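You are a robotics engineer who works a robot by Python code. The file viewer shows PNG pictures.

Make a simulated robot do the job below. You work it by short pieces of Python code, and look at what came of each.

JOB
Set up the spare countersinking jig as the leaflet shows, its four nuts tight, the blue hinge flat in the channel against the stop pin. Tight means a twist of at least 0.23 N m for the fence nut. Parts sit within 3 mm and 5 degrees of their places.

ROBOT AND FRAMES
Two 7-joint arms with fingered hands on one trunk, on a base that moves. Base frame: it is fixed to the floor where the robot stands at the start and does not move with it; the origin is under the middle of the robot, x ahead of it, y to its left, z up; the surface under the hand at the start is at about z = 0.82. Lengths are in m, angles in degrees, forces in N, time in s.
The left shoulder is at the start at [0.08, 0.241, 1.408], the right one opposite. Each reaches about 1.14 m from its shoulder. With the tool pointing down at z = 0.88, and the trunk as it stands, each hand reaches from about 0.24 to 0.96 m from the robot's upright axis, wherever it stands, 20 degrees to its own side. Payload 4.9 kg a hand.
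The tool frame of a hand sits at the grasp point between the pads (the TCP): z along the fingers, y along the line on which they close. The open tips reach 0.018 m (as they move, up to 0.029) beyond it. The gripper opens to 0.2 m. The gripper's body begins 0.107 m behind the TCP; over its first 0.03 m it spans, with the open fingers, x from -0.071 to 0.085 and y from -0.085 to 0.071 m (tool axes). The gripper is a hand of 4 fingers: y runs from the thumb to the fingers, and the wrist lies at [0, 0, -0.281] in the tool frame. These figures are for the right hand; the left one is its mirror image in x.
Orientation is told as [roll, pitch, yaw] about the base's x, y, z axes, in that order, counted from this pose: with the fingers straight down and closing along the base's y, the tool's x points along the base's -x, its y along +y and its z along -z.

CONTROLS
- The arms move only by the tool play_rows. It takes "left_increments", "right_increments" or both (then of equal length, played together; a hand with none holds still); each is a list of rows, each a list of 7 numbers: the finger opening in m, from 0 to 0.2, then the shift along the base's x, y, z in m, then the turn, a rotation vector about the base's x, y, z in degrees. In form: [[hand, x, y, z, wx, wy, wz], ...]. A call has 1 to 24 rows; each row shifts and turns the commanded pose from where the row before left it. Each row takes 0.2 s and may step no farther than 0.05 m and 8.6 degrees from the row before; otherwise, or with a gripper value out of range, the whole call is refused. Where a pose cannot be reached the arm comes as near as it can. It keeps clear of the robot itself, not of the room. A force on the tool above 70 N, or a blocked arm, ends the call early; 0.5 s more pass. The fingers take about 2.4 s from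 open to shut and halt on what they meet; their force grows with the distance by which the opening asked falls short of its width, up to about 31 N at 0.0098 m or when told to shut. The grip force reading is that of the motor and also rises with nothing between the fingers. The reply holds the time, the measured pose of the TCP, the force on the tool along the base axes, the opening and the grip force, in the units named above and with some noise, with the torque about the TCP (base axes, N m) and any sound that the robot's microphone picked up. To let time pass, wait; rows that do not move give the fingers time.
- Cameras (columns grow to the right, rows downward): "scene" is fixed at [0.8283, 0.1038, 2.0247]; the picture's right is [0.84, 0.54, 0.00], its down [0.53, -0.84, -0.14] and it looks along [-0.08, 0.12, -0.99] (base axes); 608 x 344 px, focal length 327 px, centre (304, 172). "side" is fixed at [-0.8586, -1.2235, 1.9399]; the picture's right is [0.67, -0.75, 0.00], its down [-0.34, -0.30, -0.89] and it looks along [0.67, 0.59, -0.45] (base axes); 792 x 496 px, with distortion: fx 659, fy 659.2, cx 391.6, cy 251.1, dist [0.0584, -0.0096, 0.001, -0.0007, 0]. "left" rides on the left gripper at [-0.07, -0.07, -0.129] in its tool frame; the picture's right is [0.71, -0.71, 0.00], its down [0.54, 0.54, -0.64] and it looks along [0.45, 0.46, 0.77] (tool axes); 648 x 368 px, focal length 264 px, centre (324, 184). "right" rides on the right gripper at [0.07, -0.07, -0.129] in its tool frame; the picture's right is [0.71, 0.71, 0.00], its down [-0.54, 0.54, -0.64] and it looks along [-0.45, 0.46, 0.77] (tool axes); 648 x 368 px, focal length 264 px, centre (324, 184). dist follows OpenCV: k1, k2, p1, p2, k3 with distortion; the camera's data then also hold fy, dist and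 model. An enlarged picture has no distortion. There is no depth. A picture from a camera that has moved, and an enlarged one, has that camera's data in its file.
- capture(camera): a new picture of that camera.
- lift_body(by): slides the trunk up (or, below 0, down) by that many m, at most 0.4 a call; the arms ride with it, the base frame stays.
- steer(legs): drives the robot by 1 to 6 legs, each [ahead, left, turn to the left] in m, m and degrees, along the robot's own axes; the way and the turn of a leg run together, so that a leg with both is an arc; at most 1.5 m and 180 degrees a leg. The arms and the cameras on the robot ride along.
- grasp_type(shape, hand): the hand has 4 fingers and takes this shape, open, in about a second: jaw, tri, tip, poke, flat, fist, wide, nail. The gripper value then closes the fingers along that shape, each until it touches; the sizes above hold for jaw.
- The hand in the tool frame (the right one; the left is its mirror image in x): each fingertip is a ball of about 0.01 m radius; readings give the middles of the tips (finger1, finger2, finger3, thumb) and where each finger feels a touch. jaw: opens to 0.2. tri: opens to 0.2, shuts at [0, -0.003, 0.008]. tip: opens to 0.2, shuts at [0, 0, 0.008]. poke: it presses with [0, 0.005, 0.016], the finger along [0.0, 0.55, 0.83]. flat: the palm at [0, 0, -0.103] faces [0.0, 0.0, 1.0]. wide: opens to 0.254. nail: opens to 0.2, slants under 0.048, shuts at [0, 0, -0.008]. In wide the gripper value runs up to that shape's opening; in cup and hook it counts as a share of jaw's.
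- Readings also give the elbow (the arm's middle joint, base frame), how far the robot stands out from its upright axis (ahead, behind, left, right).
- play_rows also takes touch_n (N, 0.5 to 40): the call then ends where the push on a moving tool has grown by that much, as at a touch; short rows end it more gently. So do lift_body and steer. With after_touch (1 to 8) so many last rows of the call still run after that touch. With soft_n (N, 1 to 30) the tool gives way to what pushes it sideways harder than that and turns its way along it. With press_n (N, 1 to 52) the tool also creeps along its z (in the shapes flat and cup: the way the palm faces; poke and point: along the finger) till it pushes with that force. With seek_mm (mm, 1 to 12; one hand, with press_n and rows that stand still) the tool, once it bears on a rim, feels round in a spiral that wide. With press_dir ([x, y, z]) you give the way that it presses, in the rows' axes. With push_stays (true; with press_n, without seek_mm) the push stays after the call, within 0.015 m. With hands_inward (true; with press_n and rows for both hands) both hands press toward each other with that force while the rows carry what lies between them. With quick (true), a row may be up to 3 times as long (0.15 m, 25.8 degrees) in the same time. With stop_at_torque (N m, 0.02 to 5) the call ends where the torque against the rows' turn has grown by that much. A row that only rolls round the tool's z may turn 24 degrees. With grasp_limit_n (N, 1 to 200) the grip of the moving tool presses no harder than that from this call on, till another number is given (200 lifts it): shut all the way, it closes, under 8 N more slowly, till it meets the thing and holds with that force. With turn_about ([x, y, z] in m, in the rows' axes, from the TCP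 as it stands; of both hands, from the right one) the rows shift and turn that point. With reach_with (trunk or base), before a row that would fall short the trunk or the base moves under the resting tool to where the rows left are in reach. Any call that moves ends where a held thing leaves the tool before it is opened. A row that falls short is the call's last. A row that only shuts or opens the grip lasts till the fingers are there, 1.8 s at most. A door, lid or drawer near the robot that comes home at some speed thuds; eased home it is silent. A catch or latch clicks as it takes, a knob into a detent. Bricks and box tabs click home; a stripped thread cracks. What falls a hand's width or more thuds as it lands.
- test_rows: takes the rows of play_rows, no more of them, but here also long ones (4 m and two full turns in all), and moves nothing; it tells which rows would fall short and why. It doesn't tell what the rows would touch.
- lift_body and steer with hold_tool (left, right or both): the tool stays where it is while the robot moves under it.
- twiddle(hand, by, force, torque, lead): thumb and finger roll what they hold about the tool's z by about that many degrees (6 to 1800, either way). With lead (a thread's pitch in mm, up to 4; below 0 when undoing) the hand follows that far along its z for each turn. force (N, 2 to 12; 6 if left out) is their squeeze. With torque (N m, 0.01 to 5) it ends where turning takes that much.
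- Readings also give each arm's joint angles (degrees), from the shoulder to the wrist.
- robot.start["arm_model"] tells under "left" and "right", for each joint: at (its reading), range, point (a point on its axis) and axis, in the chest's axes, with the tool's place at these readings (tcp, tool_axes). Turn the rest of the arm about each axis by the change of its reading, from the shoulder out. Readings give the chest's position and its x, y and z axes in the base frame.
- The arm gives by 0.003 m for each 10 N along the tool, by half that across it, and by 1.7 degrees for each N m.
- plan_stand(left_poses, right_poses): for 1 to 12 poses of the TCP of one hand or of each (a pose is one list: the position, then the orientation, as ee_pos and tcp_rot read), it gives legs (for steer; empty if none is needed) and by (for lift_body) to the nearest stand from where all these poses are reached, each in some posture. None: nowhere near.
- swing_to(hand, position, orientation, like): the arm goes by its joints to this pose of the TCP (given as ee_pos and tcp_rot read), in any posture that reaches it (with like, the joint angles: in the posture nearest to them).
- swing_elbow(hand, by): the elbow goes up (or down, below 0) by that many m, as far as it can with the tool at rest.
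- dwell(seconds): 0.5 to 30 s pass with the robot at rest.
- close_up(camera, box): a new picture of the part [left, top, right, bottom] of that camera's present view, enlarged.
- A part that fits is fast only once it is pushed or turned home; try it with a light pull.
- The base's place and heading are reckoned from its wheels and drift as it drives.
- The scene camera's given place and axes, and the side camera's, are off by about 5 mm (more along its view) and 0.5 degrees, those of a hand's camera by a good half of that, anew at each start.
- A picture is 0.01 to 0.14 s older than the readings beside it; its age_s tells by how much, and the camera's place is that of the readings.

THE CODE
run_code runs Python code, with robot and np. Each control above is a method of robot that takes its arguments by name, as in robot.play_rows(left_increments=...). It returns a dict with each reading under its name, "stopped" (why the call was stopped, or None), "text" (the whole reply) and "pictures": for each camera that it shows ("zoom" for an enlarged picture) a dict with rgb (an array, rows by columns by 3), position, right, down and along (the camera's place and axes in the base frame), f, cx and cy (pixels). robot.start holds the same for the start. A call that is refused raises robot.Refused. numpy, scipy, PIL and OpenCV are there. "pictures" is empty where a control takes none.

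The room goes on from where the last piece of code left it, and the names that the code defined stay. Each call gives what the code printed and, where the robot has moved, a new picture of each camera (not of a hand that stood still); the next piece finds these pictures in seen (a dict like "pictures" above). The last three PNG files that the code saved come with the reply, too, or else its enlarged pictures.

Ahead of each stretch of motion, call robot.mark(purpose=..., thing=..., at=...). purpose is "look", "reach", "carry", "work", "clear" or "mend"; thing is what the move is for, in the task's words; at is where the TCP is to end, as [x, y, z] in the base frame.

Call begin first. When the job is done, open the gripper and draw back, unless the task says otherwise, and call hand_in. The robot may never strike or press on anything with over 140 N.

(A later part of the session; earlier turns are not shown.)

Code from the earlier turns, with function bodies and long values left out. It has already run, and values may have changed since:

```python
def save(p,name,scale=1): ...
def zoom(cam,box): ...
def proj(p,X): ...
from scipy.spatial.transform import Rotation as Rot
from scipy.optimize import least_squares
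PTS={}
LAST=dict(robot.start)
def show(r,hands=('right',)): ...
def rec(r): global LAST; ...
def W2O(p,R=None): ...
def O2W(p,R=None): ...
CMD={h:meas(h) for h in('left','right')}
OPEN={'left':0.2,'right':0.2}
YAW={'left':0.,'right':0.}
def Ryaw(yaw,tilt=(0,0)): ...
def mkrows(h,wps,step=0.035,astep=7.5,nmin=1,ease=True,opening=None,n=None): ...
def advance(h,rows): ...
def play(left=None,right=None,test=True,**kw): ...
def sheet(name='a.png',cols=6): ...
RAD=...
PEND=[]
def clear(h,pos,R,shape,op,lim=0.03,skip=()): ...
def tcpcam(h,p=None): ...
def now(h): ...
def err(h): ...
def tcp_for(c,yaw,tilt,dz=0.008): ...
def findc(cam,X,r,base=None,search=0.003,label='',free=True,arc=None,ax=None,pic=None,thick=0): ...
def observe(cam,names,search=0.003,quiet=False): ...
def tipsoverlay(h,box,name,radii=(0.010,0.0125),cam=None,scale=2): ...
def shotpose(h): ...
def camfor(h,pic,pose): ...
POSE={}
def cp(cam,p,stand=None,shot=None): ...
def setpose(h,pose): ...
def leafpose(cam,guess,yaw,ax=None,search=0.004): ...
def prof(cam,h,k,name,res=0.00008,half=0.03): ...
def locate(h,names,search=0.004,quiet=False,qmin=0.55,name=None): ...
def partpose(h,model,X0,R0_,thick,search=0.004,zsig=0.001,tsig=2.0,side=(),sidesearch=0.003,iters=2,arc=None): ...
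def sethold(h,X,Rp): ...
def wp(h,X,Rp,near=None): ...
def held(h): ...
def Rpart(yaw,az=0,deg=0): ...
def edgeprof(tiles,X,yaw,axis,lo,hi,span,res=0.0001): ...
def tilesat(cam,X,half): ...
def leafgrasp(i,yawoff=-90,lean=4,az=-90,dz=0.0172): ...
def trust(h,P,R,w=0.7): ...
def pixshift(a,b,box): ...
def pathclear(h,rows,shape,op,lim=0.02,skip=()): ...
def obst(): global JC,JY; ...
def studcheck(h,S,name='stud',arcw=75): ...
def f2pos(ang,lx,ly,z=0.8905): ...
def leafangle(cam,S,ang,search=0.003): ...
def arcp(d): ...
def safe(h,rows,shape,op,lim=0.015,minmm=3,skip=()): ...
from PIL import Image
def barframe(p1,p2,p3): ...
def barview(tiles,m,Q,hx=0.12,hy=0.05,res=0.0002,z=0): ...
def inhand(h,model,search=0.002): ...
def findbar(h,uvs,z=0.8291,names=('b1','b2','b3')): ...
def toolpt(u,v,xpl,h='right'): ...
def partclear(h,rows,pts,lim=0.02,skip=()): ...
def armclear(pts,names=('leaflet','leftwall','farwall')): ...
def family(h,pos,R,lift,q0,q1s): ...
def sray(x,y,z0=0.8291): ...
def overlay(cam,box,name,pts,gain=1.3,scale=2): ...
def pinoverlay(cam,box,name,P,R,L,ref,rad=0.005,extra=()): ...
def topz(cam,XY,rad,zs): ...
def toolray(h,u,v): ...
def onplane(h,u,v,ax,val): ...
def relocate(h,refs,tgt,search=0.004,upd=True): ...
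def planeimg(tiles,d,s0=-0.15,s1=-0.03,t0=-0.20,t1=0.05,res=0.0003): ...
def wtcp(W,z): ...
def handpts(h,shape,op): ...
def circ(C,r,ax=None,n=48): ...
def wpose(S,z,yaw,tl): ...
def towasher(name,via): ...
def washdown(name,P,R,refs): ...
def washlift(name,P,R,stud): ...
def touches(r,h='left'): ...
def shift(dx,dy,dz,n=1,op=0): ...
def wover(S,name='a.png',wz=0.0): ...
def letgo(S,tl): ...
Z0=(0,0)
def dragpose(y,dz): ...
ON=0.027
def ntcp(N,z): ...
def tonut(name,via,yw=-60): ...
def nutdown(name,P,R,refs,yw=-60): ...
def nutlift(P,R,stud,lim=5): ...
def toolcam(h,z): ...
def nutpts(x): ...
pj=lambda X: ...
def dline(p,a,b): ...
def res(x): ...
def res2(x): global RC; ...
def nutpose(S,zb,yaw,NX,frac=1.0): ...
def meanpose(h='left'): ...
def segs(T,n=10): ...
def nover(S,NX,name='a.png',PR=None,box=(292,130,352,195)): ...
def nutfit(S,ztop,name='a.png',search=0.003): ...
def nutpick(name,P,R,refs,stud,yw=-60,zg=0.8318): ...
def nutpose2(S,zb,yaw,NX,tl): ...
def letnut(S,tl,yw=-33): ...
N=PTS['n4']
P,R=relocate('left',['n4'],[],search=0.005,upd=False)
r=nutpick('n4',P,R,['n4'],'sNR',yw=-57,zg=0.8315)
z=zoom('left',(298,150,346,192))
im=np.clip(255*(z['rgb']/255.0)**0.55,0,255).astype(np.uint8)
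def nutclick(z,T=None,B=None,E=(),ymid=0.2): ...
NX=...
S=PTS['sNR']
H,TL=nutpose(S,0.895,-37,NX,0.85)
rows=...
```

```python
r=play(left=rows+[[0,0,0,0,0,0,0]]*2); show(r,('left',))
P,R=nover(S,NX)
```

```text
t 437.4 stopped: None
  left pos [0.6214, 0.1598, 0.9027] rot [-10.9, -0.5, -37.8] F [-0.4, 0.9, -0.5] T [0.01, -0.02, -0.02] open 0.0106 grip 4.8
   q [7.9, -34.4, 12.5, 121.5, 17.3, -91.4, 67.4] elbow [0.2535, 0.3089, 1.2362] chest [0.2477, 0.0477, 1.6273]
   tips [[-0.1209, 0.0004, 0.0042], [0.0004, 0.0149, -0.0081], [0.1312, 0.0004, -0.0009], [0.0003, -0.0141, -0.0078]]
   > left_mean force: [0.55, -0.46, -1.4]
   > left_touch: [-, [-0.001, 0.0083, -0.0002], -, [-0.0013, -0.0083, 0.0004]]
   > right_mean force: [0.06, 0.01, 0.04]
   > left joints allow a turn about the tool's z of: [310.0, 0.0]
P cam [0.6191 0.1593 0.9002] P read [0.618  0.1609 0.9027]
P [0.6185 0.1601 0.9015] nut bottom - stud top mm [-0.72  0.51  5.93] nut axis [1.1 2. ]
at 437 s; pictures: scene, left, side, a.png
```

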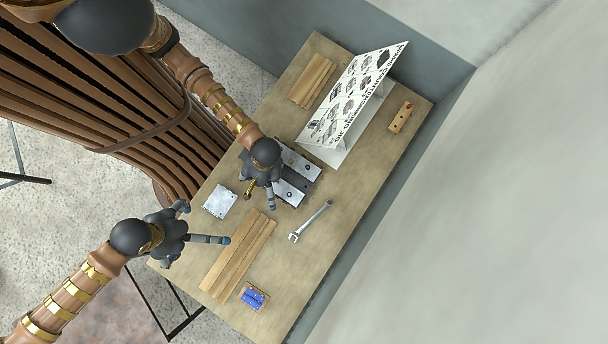

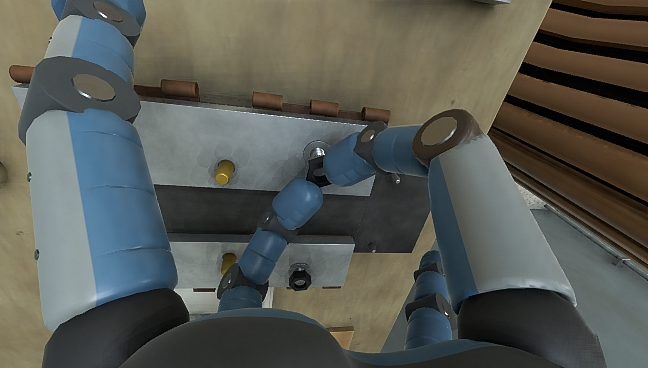

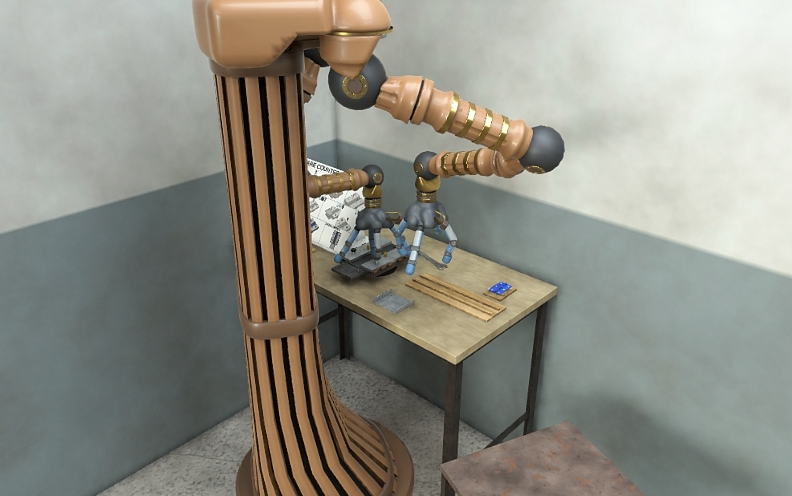

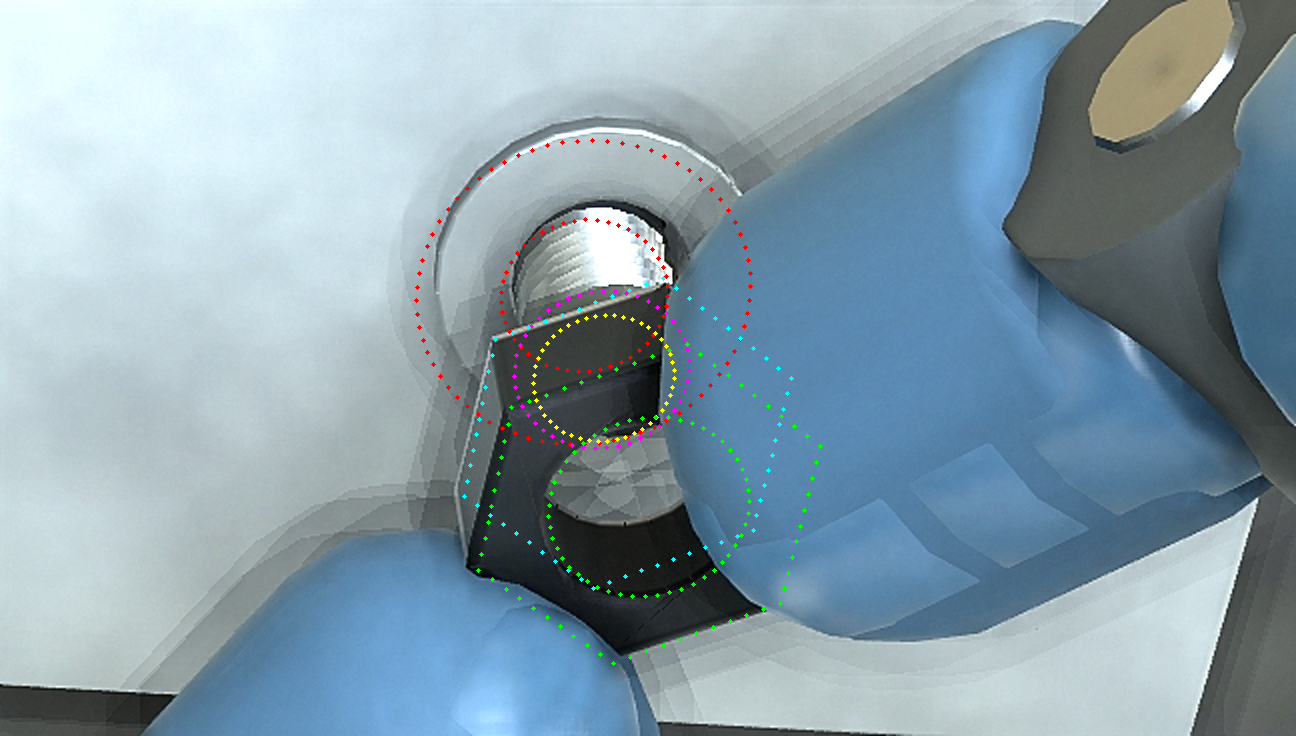

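```python
r=play(left=shift(0,-1.1,-3.8,2)+shift(0,0,-7.2,6)+shift(0,0,0),touch_n=2.5); show(r,('left',))
P,R=nover(S,NX)
```

```text
t 439.7 stopped: stopped in row 9 (left hand): the force on the tool changed by as much as was asked; the commanded pose now lies on the row's line, as far along as the tool got
  left pos [0.6204, 0.1583, 0.8917] rot [-10.9, -0.5, -37.8] F [1.1, 0.1, -1.1] T [0.02, 0.04, 0.01] open 0.0106 grip 4.8
   q [7.9, -34.2, 12.1, 119.9, 17.0, -89.9, 67.2] elbow [0.2523, 0.3047, 1.2379] chest [0.2478, 0.0475, 1.6272]
   tips [[-0.1209, 0.0004, 0.0042], [-0.0003, 0.0164, -0.0072], [0.1312, 0.0004, -0.0009], [0.0003, -0.0141, -0.0078]]
   > left_touch: [-, [-0.0005, 0.0097, -0.0001], -, [0.0011, -0.0083, 0.0013]]
   > left joints allow a turn about the tool's z of: [310.0, 0.0]
   > stopped in row 9 (left hand): the force on the tool changed by as much as was asked; the commanded pose now lies on the row's line, as far along as the tool got
P cam [0.6186 0.1584 0.8908] P read [0.617  0.1594 0.8917]
P [0.6178 0.1589 0.8913] nut bottom - stud top mm [-1.42 -0.73 -4.28] nut axis [1.2 1.9]
at 440 s; pictures: scene, left, side, a.png
```

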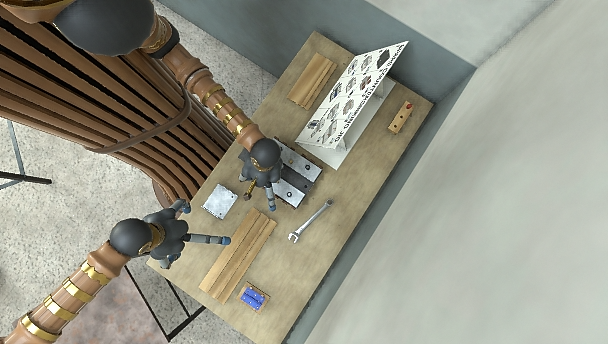

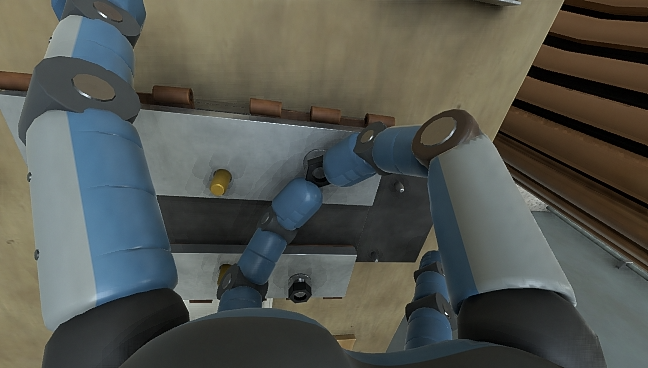

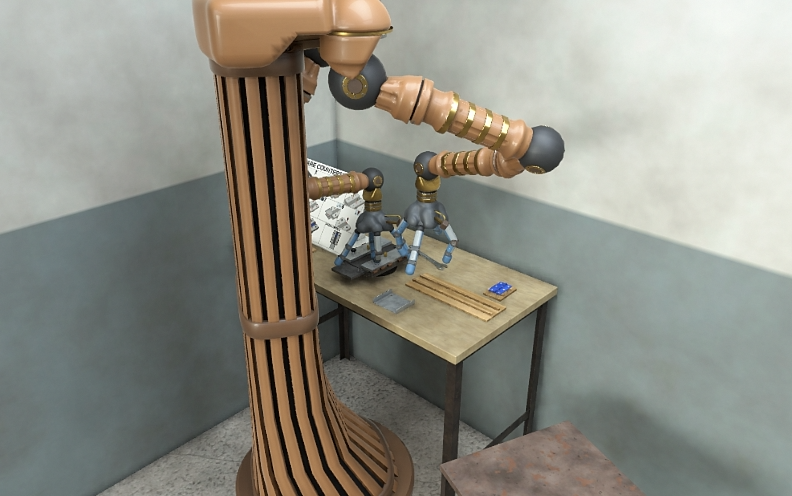

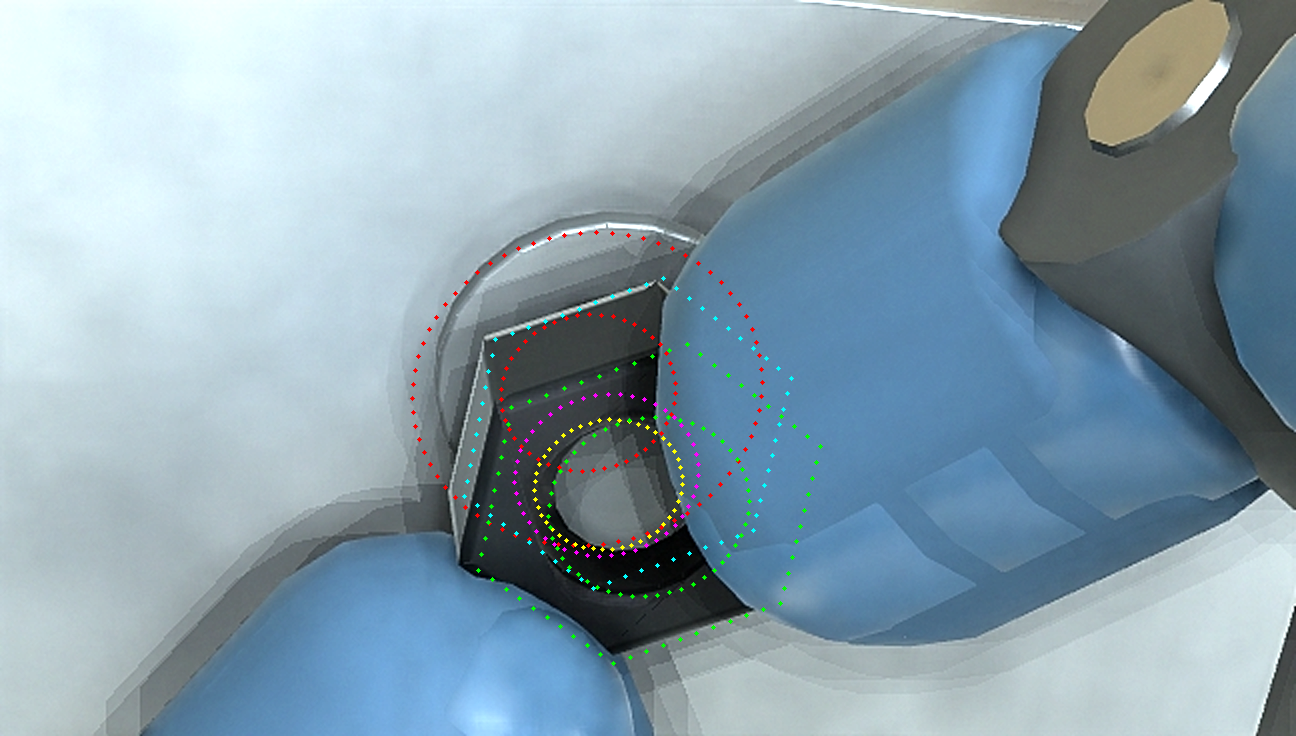

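```python
robot.mark(purpose='clear',thing='nut',at=list(W2O([S[0],S[1],0.942])))
rows=[[0.026,0,0,0,0,0,0]]+mkrows('left',[((S[0],S[1],0.912),-38,(TL[0]*0.7,TL[1]*0.7),0.026),((S[0],S[1],0.942),-45,Z0,0.05)],n=5)
r=play(left=rows)
r=rec(robot.grasp_type(shape='jaw',hand='left')); OPEN['left']=0.2; show(r,('left',))
print([ (j['at'],j['range']) for j in robot.start['arm_model']['left']['joints']] if 'joints' in robot.start['arm_model']['left'] else robot.start['arm_model']['left'])
for s_ in('sNL','sNR','sFL','sFR'):
    PTS['k'+s_[1:]]=PTS[s_]+[0,0,0.0026]; RAD['k'+s_[1:]]=0.00533
P,R=locate('left',['kNR','kNL','kFR','kFL','hS']); PEND.clear(); sheet('a.png')
save(zoom('left',(285,95,365,155)),'b.png',1.2)
```

```text
t 443.0 stopped: None
  left pos [0.6204, 0.1592, 0.9436] rot [-0.2, 0.2, -45.6] F [0.0, 0.2, -0.1] T [-0.02, -0.02, -0.01] open 0.1882 grip 0.0
   q [3.6, -37.2, 7.4, 129.6, 4.5, -92.9, 68.9] elbow [0.2425, 0.3305, 1.2498] chest [0.2475, 0.0475, 1.6272]
   tips [[-0.111, -0.0002, 0.0066], [-0.0012, 0.1081, 0.009], [0.1109, -0.0004, 0.0083], [-0.0005, -0.1094, 0.0081]]
{'at': [-87.01, -66.32, 101.17, 140.7, 82.42, -114.95, 133.67], 'range': [[-107.0, 107.0], [-66.0, 124.0], [-147.0, 147.0], [2.0, 147.0], [-164.0, 164.0], [-115.0, 115.0], [-172.0, 172.0]], 'point': [[0.0741, 0.2383, 0.1112], [0.0745, 0.2385, 0.0009], [0.0683, 0.3613, -0.0528], [0.0942, 0.6531, -0.1706], [0.2106, 0.5985, -0.1192], [0.394, 0.4225, 0.0], [0.3944, 0.4227, -0.07]], 'axis': [[-0.0039, -0.0017, 1.0], [-0.9986, -0.0522, -0.004], [0.0462, -0.9153, 0.4002], [0.2174, -0.3818, -0.8983], [-0.6533, 0.6268, -0.4245], [-0.6902, -0.7236, -0.0063], [-0.0066, -0.0025, 1.0]], 'slides': [False, False, False, False, False, False, False], 'tcp': [0.3958, 0.4232, -0.2807], 'tool_axes': [[-1.0, -0.0003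, -0.0066], [-0.0004, 1.0, 0.0024], [0.0066, 0.0025, -1.0]]}
locate [('kNR', 0.6), ('kNL', 0.65), ('kFR', 0.82), ('kFL', 0.74), ('hS', 0.6)] P [0.6193 0.1589 0.9435] -cmd [-0.77  0.61  1.47] shot [ 0.95 -1.07  0.74] sd [0.26 0.22 0.26] res [-0.  -0.2 -0.1  1.9  0.1  0.3 -0.2 -0.3  0.1 -1.6]
at 443 s; pictures: scene, left, side, a.png, b.png
```

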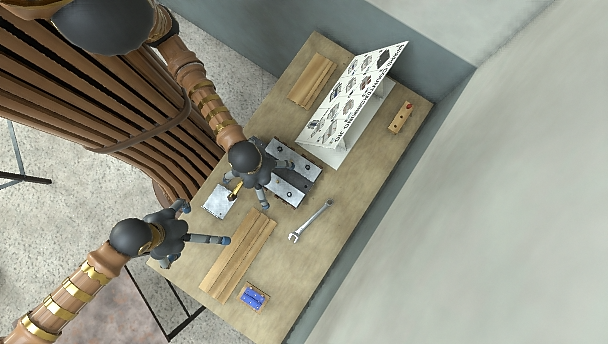

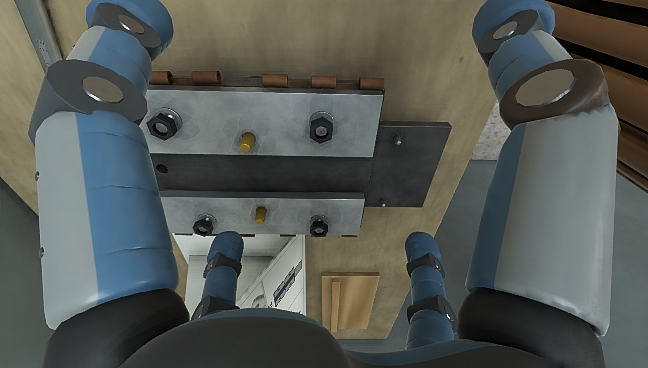

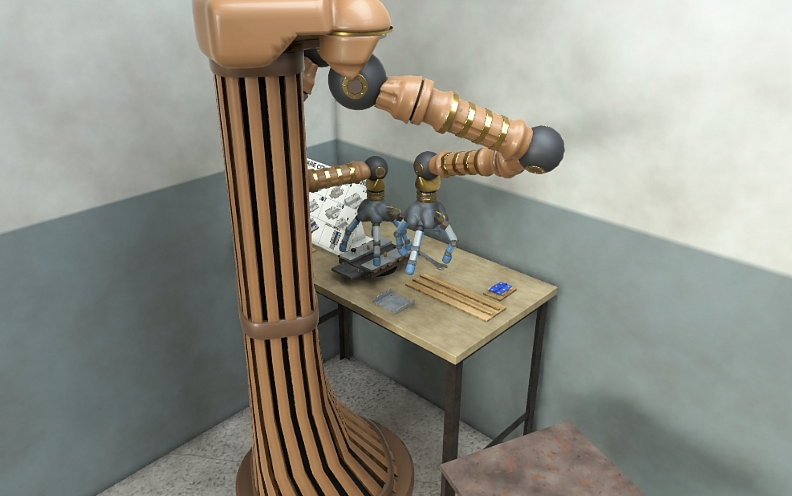

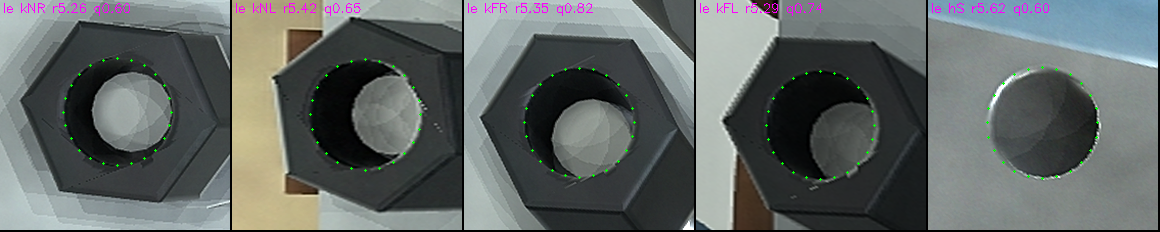

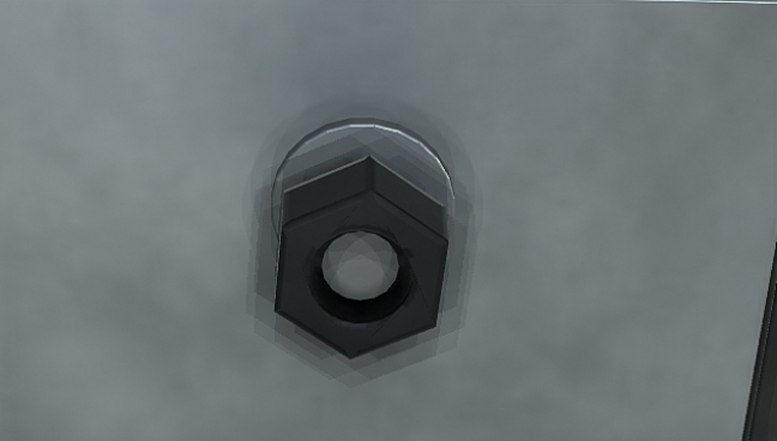

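```python
trust('left',P,R,0.8); OJ=0.027
robot.mark(purpose='reach',thing='nut',at=list(W2O([S[0],S[1],0.8985])))
rows=mkrows('left',[((S[0],S[1],0.932),-45,Z0,0.06)],n=8)
for i,w in enumerate(rows): w[0]=0.188-0.018*(i+1)
sv=(CMD['left'],YAW['left']); advance('left',rows)
rows2=mkrows('left',[((S[0],S[1],0.9035),-45,Z0,OJ)],n=5); CMD['left'],YAW['left']=sv
for w in rows2: w[0]=OJ
rows+=rows2
print(pathclear('left',[[min(0.2,w[0]+0.03)]+list(w[1:]) for w in rows],'jaw',None,0.01,skip=('sNR',)))
r=play(left=rows+[[OJ,0,0,0,0,0,0]]); show(r,('left',))
P,R=locate('left',['kNR','kNL','kFR','kFL','hS']); PEND.clear(); sheet('a.png')
save(zoom('left',(280,115,370,190)),'b.png',1.2)
def roll(deg,op,n=None):
    "rows that only roll about the tool's z (positive = clockwise from above)"
    n=n or int(np.ceil(abs(deg)/23.9)); z=CMD['left'][1][:,2]
    return [[op,0,0,0,*(z*deg/n)]]*n
t=robot.test_rows(left_increments=roll(215,OJ)); print(t['text'])
```

```text
{('barR', 'tip'): (5.3, 12), ('leaves', 'tip'): (9.0, 12)}
t 448.4 stopped: None
  left pos [0.6239, 0.1568, 0.9027] rot [0.2, -0.2, -45.5] F [0.2, 0.9, 1.1] T [0.05, -0.03, 0.05] open 0.0275 grip 0.0
   q [3.9, -36.7, 6.7, 123.8, 3.9, -87.0, 68.8] elbow [0.2453, 0.3265, 1.2463] chest [0.2475, 0.0475, 1.6272]
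   tips [[-0.0218, 0.0001, 0.0074], [0.0, 0.022, 0.0066], [0.0216, 0.0004, 0.0068], [0.0003, -0.0217, 0.0084]]
   > left joints allow a turn about the tool's z of: [320.0, -10.0]
locate [('kNR', 0.64), ('kNL', 0.93), ('kFR', 0.71)] P [0.6213 0.1572 0.903 ] -cmd [ 1.22 -1.06 -0.46] shot [ 0.34 -0.77  0.41] sd [0.24 0.21 0.23] res [ 0.5  0.3 -0.7  0.4  0.1 -0.8]
every row is in reach
left fingertips at the last pose, as now bent (base frame): [[0.619, 0.179, 0.896], [0.601, 0.154, 0.896], [0.627, 0.136, 0.896], [0.645, 0.161, 0.895]]
at 448 s; pictures: scene, left, side, a.png, b.png
```

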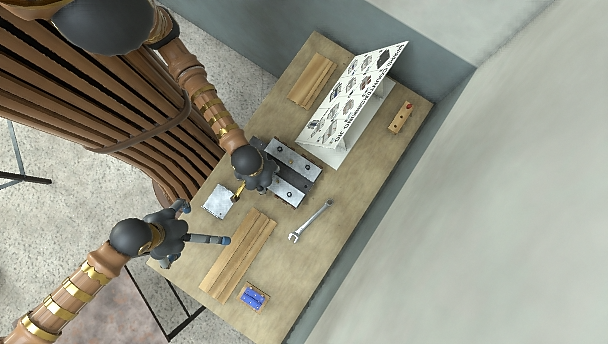

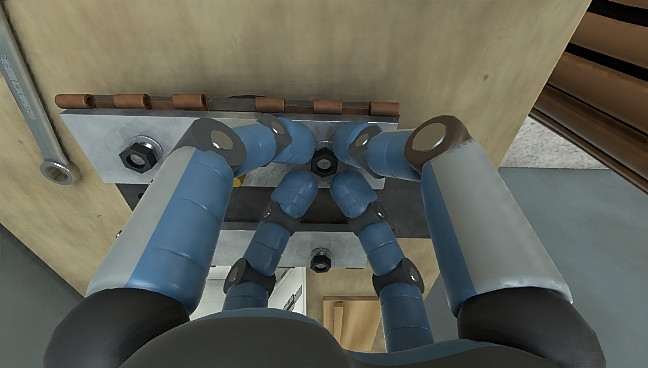

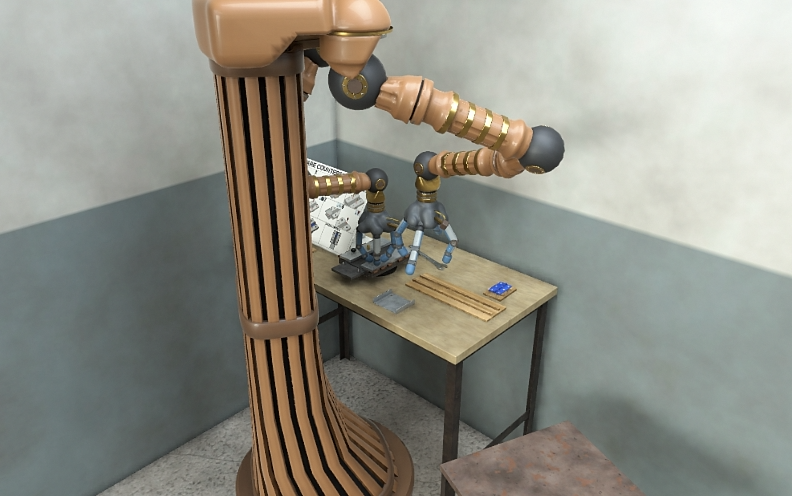

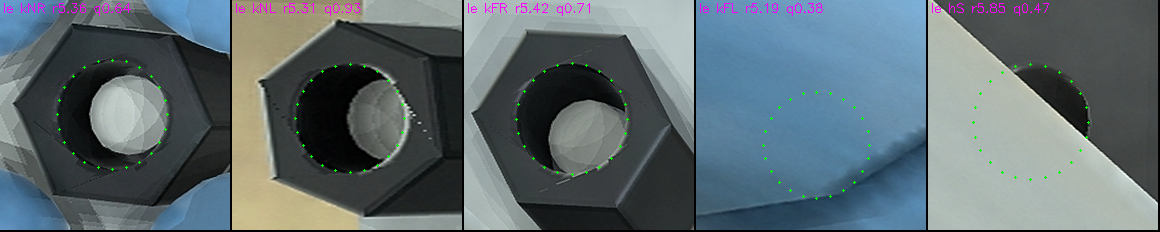

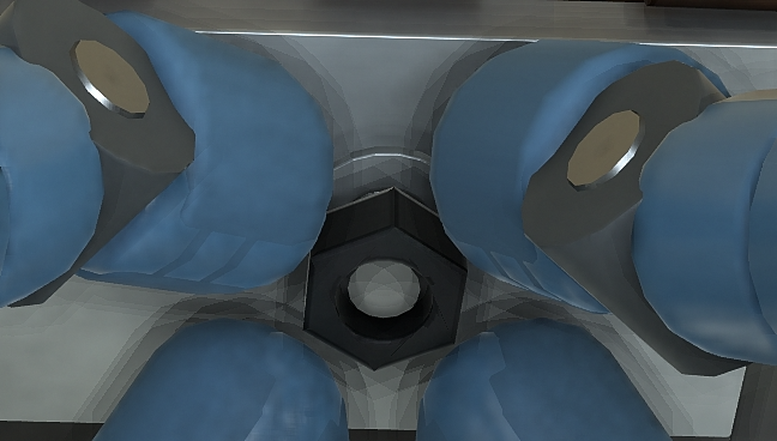

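```python
def nutdepth(S,zg,quiet=False,name=None):
    "height of the nut's top over the stud's top, and the hand's offset from the stud"
    h='left'; POSE.pop(h,None); base=robot.capture(camera=h)['pictures'][h]
    P,R=O2W(*tcpcam(h,base)); P=(P+O2W(np.array(LAST['left_ee_pos'])))/2; POSE[h]=(LAST['t'],(P,R))
    C=cp(h,base)['position']; v=S-C; az=np.degrees(np.arctan2(v[1],v[0])); u=v[:2]/np.linalg.norm(v[:2]); k=np.linalg.norm(v[:2])/abs(v[2])
    fs=findc(h,S,0.004,base,0.003,'stud',free=False,arc=(az,85) if zg>0 else None)
    X0=fs['X']+[0,0,zg]
    fn=findc(h,X0,0.00533,base,0.002,'nut',free=False,pic=fs['pic'],arc=None if zg>-0.0005 else (az+180,100))
    dz=zg+((fn['X']-fs['X'])[:2]@u)/k; lat=np.cross(np.r_[u,0],fn['X']-fs['X'])[2]
    Pt=P-(fs['X']-S)
    if not quiet: print('nut top - stud top %.2f mm (lateral %.2f) q %.2f %.2f  hand-stud'%(dz*1000,lat*1000,fs['q'],fn['q']),np.round((Pt-S)[:2]*1000,2),'z',round(Pt[2],4))
    return dz,Pt,R
print(nutdepth(S,0.0026)[0])
trust('left',P,R,0.85)
robot.mark(purpose='work',thing='nut',at=list(W2O([S[0],S[1],0.899])))
rows=mkrows('left',[((S[0],S[1],0.899),-45,Z0,OJ)],n=2)+[[0,0,0,0,0,0,0]]
r=play(left=rows,grasp_limit_n=8); show(r,('left',))
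r=play(left=roll(215,0),stop_at_torque=0.15); show(r,('left',))
dz,Pt,R=nutdepth(S,0.0018); sheet('a.png')
save(zoom('left',(280,115,370,190)),'b.png',1.2)
```

```text
nut top - stud top 2.47 mm (lateral 0.00) q 1.00 0.60  hand-stud [ 1.14 -0.8 ] z 0.9026
0.0024736717237896395
t 450.1 stopped: None
  left pos [0.6209, 0.1585, 0.8984] rot [0.2, -0.2, -45.5] F [0.5, -1.4, -0.7] T [0.0, -0.01, -0.06] open 0.0141 grip 5.8
   q [3.9, -36.9, 6.7, 123.4, 3.9, -86.3, 68.7] elbow [0.2418, 0.3258, 1.2469] chest [0.2475, 0.0475, 1.6272]
   tips [[-0.0187, -0.0006, 0.0076], [-0.0011, 0.0164, 0.0082], [0.0166, 0.0003, 0.0083], [-0.0008, -0.0164, 0.008]]
   > left_touch: [[-0.0118, 0.002, 0.0075], [-0.0014, 0.0088, 0.0079], [0.0073, -0.0005, 0.0081], [0.0007, -0.0092, 0.008]]
   > left joints allow a turn about the tool's z of: [320.0, -10.0]
t 452.4 stopped: None
  left pos [0.624, 0.1565, 0.8984] rot [0.0, 0.1, 98.9] F [3.4, -3.2, -0.4] T [0.02, -0.05, 0.02] open 0.014 grip 8.3
   q [-85.5, -61.2, 25.1, 123.2, 23.6, -66.2, -74.4] elbow [0.6439, 0.52, 1.3772] chest [0.2517, 0.0457, 1.6278]
   tips [[-0.0176, -0.0014, 0.008], [0.0007, 0.0154, 0.0082], [0.0166, 0.0003, 0.0083], [-0.0008, -0.0164, 0.008]]
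   > left_touch: [[-0.0103, -0.0001, 0.0084], [-0.0018, 0.0085, 0.0078], [0.009, -0.0017, 0.0073], [0.0014, -0.0084, 0.0079]]
   > left joints allow a turn about the tool's z of: [110.0, -230.0]
nut top - stud top 1.93 mm (lateral -0.00) q 1.00 0.38  hand-stud [0.58 0.51] z 0.8983
at 452 s; pictures: scene, left, side, a.png, b.png
```

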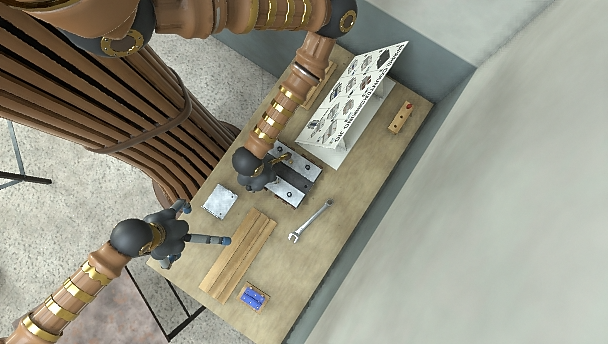

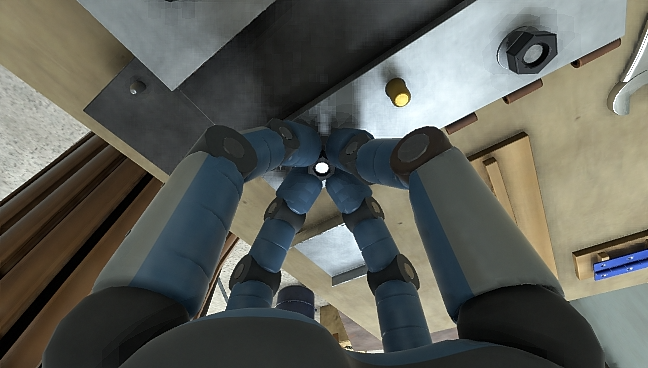

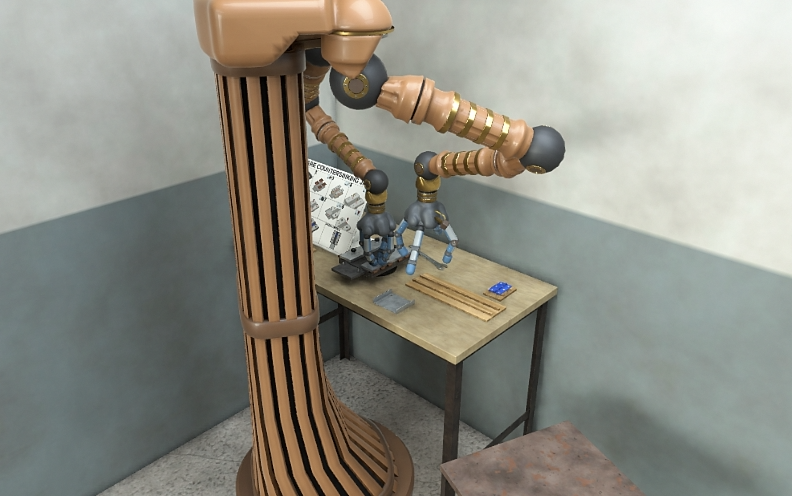

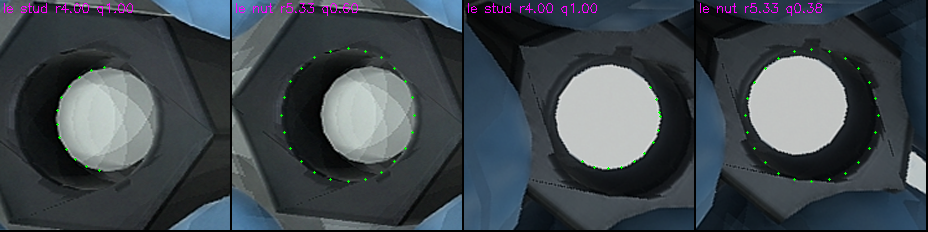

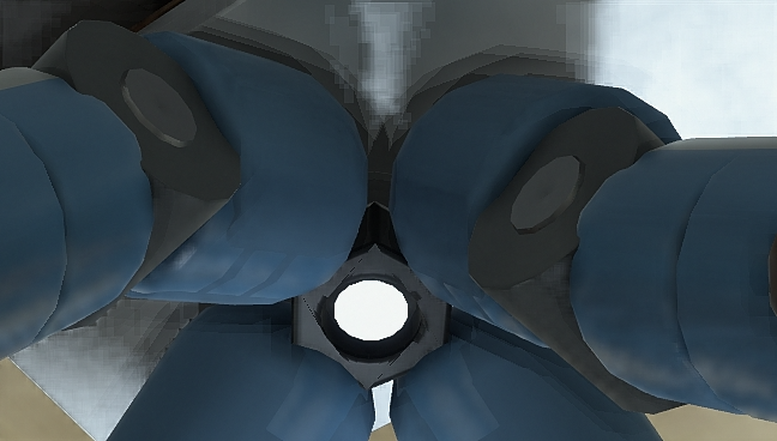

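```python
OJ=0.030
def stroke(S,zg,deg=239,back=None,lim=8,tq=0.15,look=True):
    global r
    back=back if back is not None else -45-YAW['left']
    rows=[[OJ,0,0,0,0,0,0]]+roll(-back,OJ)
    r=play(left=rows)
    out=None
    if look: out=nutdepth(S,zg)
    r=play(left=[[0,0,0,0,0,0,0]],grasp_limit_n=lim,test=False)
    r=play(left=roll(deg,0),stop_at_torque=tq)
    print('t',r['t'],r['stopped'],'F',r['left_contact_force'],'T',r['left_ft_torque'],'yaw',round(YAW['left'],1),'pos',r['left_ee_pos'],'elbow',r['left_elbow'])
    return out
print(YAW)
stroke(S,0.0018); stroke(S,0.0009)
dz,Pt,R=nutdepth(S,0.0002); sheet('a.png')
save(zoom('left',(280,115,370,190)),'b.png',1.2)
```

```text
{'left': np.float64(-259.99999999999994), 'right': np.float64(22.000000000000007)}
nut top - stud top 1.63 mm (lateral 0.02) q 1.00 0.64  hand-stud [-0.78 -0.52] z 0.8998
t 459.4 None F [0.7, -1.9, -0.6] T [-0.03, -0.03, 0.03] yaw -284.0 pos [0.6227, 0.1571, 0.8968] elbow [0.7002, 0.4979, 1.4031]
nut top - stud top 0.69 mm (lateral -0.01) q 1.00 0.88  hand-stud [-1.02  1.06] z 0.8981
t 467.2 None F [2.0, -2.6, 0.0] T [-0.02, 0.02, 0.0] yaw -284.0 pos [0.6241, 0.1554, 0.8993] elbow [0.6995, 0.4961, 1.4018]
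nut top - stud top -1.62 mm (lateral -0.62) q 1.00 0.39  hand-stud [-0.17  0.18] z 0.8983
at 467 s; pictures: scene, left, side, a.png, b.png
```

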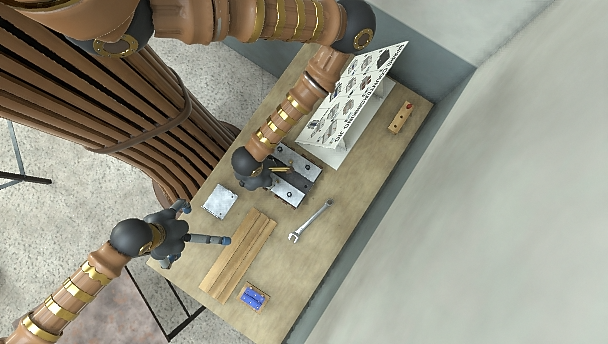

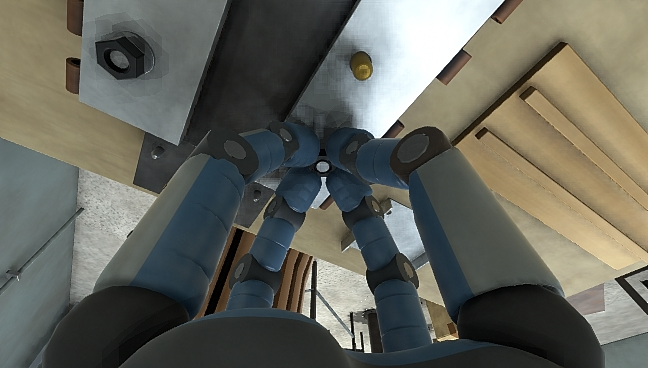

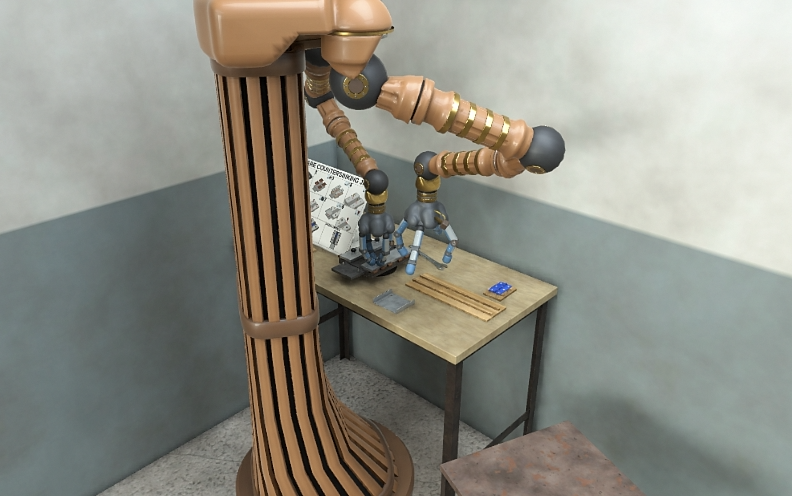

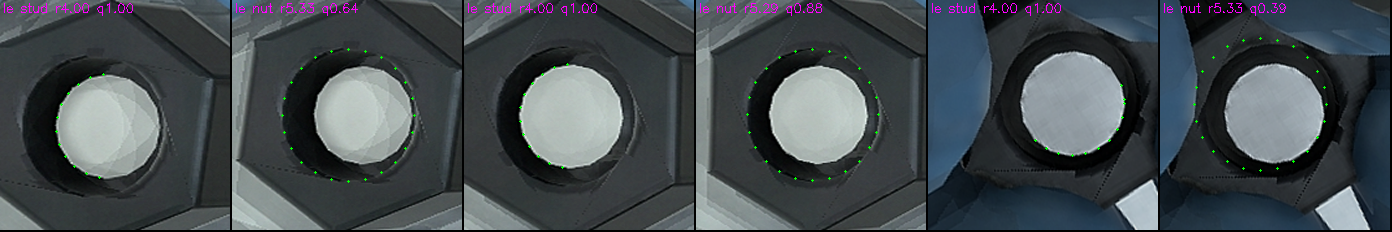

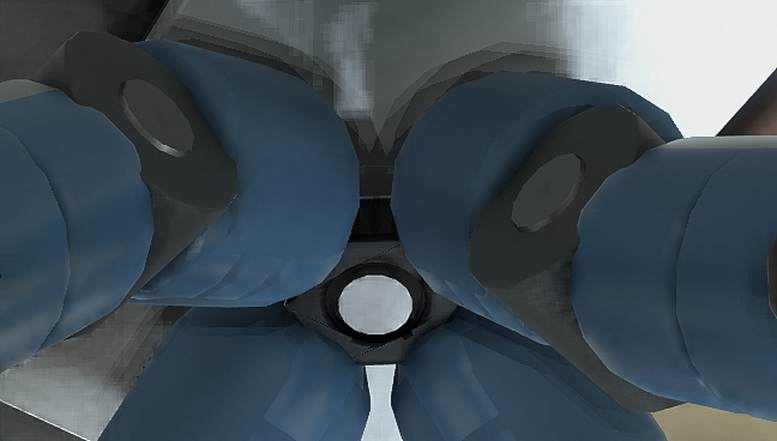

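```python
def stroke(S,zg,deg=239,y0=-45,lim=8,tq=0.15,dz=0,corr=0.0,n=None):
    global r
    rows=[[OJ,0,0,0,0,0,0]]+roll(YAW['left']-y0,OJ)
    r=play(left=rows)
    out=nutdepth(S,zg); e=(S-out[1])[:2]*1000*corr
    pre=shift(e[0],e[1],dz,1,OJ) if (dz or corr) else []
    r=play(left=pre+[[0,0,0,0,0,0,0]],grasp_limit_n=lim,test=False); print('  grip',r['left_finger_force'],r['left_contact_force'],touches(r))
    r=play(left=roll(deg,0,n),stop_at_torque=tq)
    print('t',r['t'],r['stopped'],'F',r['left_contact_force'],'T',r['left_ft_torque'],'yaw',round(YAW['left'],1),'pos',r['left_ee_pos'],'elbow',r['left_elbow'])
    print('  tips',r['left_fingertips'],'touch',touches(r))
    return out
stroke(S,-0.0003,dz=-0.8)
sheet('a.png'); save(zoom('left',(280,115,370,190)),'b.png',1.2)
```

```text
nut top - stud top -0.38 mm (lateral 0.01) q 1.00 0.81  hand-stud [-1.25 -0.1 ] z 0.898
  grip 5.6 [-0.6, -0.4, 0.3] [[-0.0121, -0.0013, 0.0082], [0.0009, 0.0104, 0.0082], [0.0073, 0.0022, 0.0078], [-0.0023, -0.0075, 0.0083]]
t 475.0 None F [2.4, -2.5, -0.3] T [-0.01, 0.01, 0.01] yaw -284.0 pos [0.6232, 0.1565, 0.8975] elbow [0.697, 0.5026, 1.4053]
  tips [[-0.0186, 0.0003, 0.0078], [0.0007, 0.017, 0.0079], [0.0167, 0.0, 0.0079], [0.0004, -0.0152, 0.0079]] touch [[-0.0108, -0.0016, 0.0089], [0.0012, 0.0097, 0.008], [0.0099, 0.0025, 0.0084], [-0.0012, -0.0077, 0.0081]]
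at 475 s; pictures: scene, side, a.png, b.png
```

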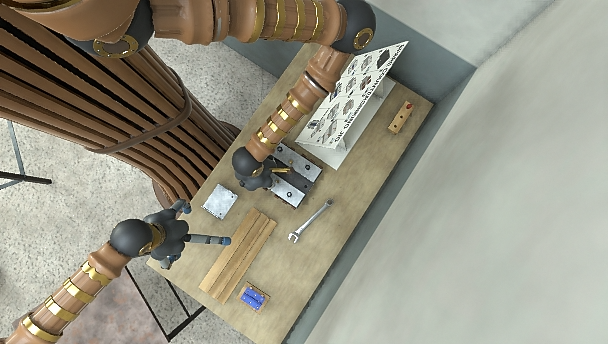

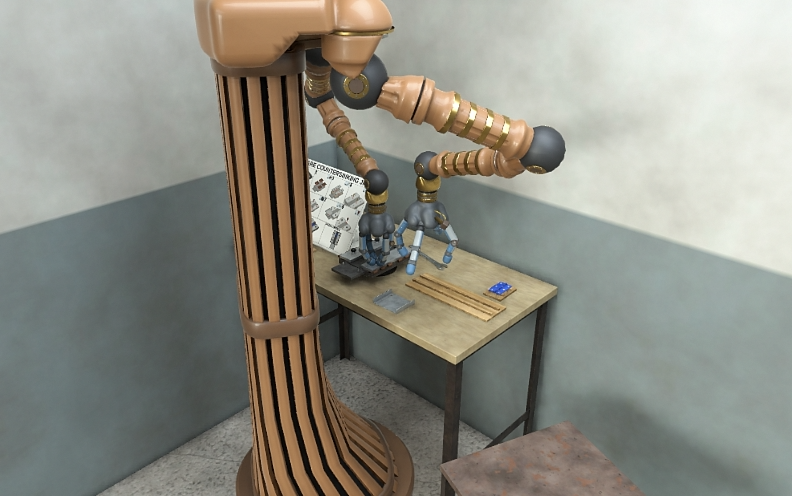

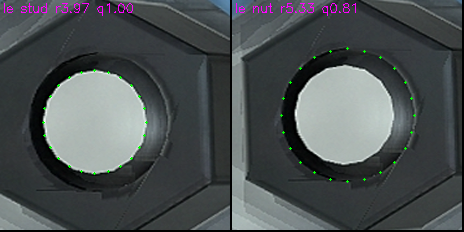

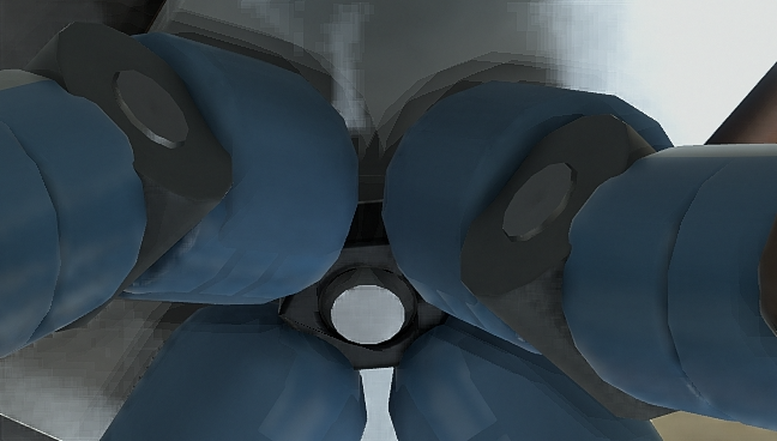

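```python
stroke(S,-0.0014,lim=16,tq=0.12,corr=0.4,n=13)
r=rec(robot.dwell(seconds=0.5)); show(r,('left',))
sheet('a.png'); save(zoom('left',(280,115,370,190)),'b.png',1.2)
```

```text
nut top - stud top 1.05 mm (lateral -1.22) q 1.00 0.30  hand-stud [-0.67 -0.27] z 0.8981
  grip 11.0 [0.8, 1.1, 1.3] [[-0.0108, -0.0014, 0.0092], [0.0015, 0.0096, 0.0084], [0.0082, 0.0009, 0.0083], [0.0, -0.0086, 0.0084]]
t 483.1 None F [-1.1, -0.5, 12.1] T [-0.05, 0.01, 0.03] yaw -284.0 pos [0.6212, 0.1573, 0.9026] elbow [0.6099, 0.5335, 1.3716]
  tips [[-0.0114, -0.0008, 0.0052], [-0.0014, 0.0096, 0.0049], [0.0122, 0.0002, 0.0058], [0.0002, -0.01, 0.0056]] touch [[-0.0093, -0.0027, 0.0121], [-0.0003, 0.006, 0.0107], [0.0088, -0.0012, 0.0132], None]
t 483.6 stopped: None
  left pos [0.6212, 0.1573, 0.9026] rot [-0.1, 0.2, 75.1] F [-1.7, 0.0, 12.2] T [-0.02, -0.02, 0.04] open 0.0135 grip 16.0
   q [-80.4, -59.5, 25.6, 123.8, 23.5, -68.5, -103.3] elbow [0.6099, 0.5335, 1.3716] chest [0.2486, 0.0473, 1.6278]
   tips [[-0.0114, -0.0008, 0.0052], [-0.0014, 0.0096, 0.0049], [0.0122, 0.0002, 0.0058], [0.0002, -0.01, 0.0056]]
   > left_mean force: [-1.75, -0.02, 12.74]
   > left_touch: [[-0.0089, -0.0023, 0.0127], [-0.0013, 0.0056, 0.011], [0.0078, -0.0006, 0.0135], -]
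   > right_mean force: [0.23, -0.01, -0.02]
at 484 s; pictures: scene, left, side, a.png, b.png
```

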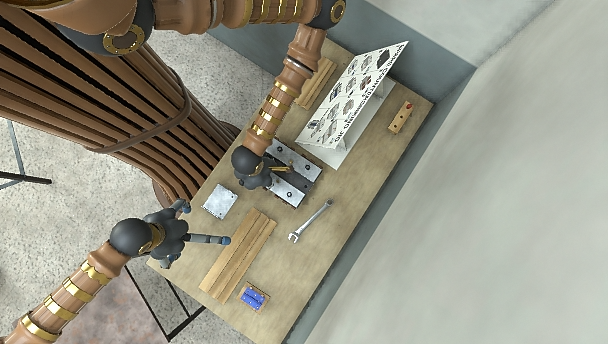

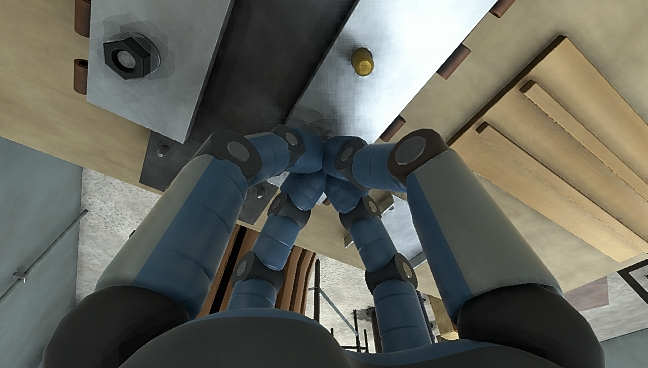

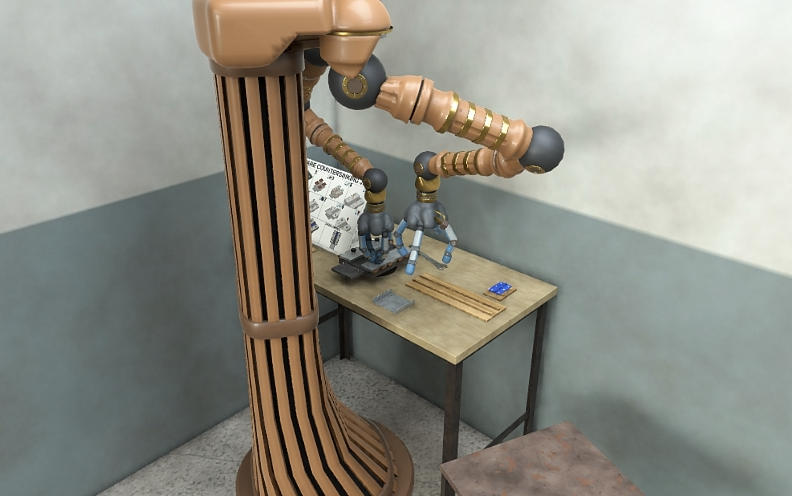

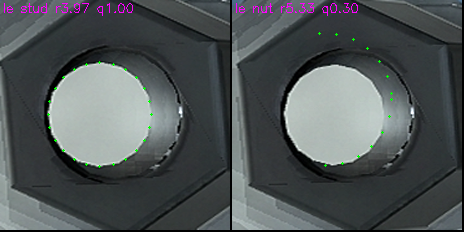

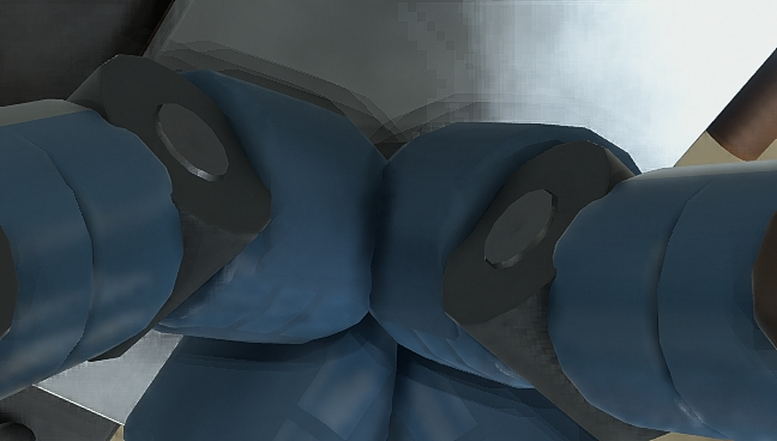

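```python
r=play(left=[[OJ,0,0,0,0,0,0]]+roll(YAW['left']+45,OJ)); show(r,('left',))
out=nutdepth(S,-0.0022); sheet('b.png')
z=zoom('left',(295,135,353,182)); im=np.clip(255*(z['rgb']/255.0)**0.6,0,255).astype(np.uint8); Image.fromarray(im).resize((im.shape[1]*2,im.shape[0]*2),Image.LANCZOS).save('a.png')
pr=robot.capture(camera='right')['pictures']['right']; uv=proj(cp('right',pr),S); save(zoom('right',(uv[0]-25,uv[1]-20,uv[0]+25,uv[1]+15)),'c.png',1.5)
```

```text
t 487.9 stopped: None
  left pos [0.6229, 0.1592, 0.8978] rot [0.0, 0.0, -45.2] F [0.2, 0.4, 0.6] T [0.01, -0.02, -0.02] open 0.0299 grip 0.0
   q [8.4, -36.4, 4.9, 123.1, 2.8, -86.7, 66.1] elbow [0.2377, 0.3052, 1.2455] chest [0.2482, 0.047, 1.6278]
   tips [[-0.0258, 0.0004, 0.0078], [-0.0004, 0.0247, 0.0081], [0.0254, 0.0, 0.0083], [-0.0002, -0.0254, 0.0073]]
   > left joints allow a turn about the tool's z of: [320.0, 0.0]
nut top - stud top -2.33 mm (lateral 0.01) q 0.97 0.60  hand-stud [0.15 0.64] z 0.8969
at 488 s; pictures: scene, left, side, b.png, a.png, c.png
```

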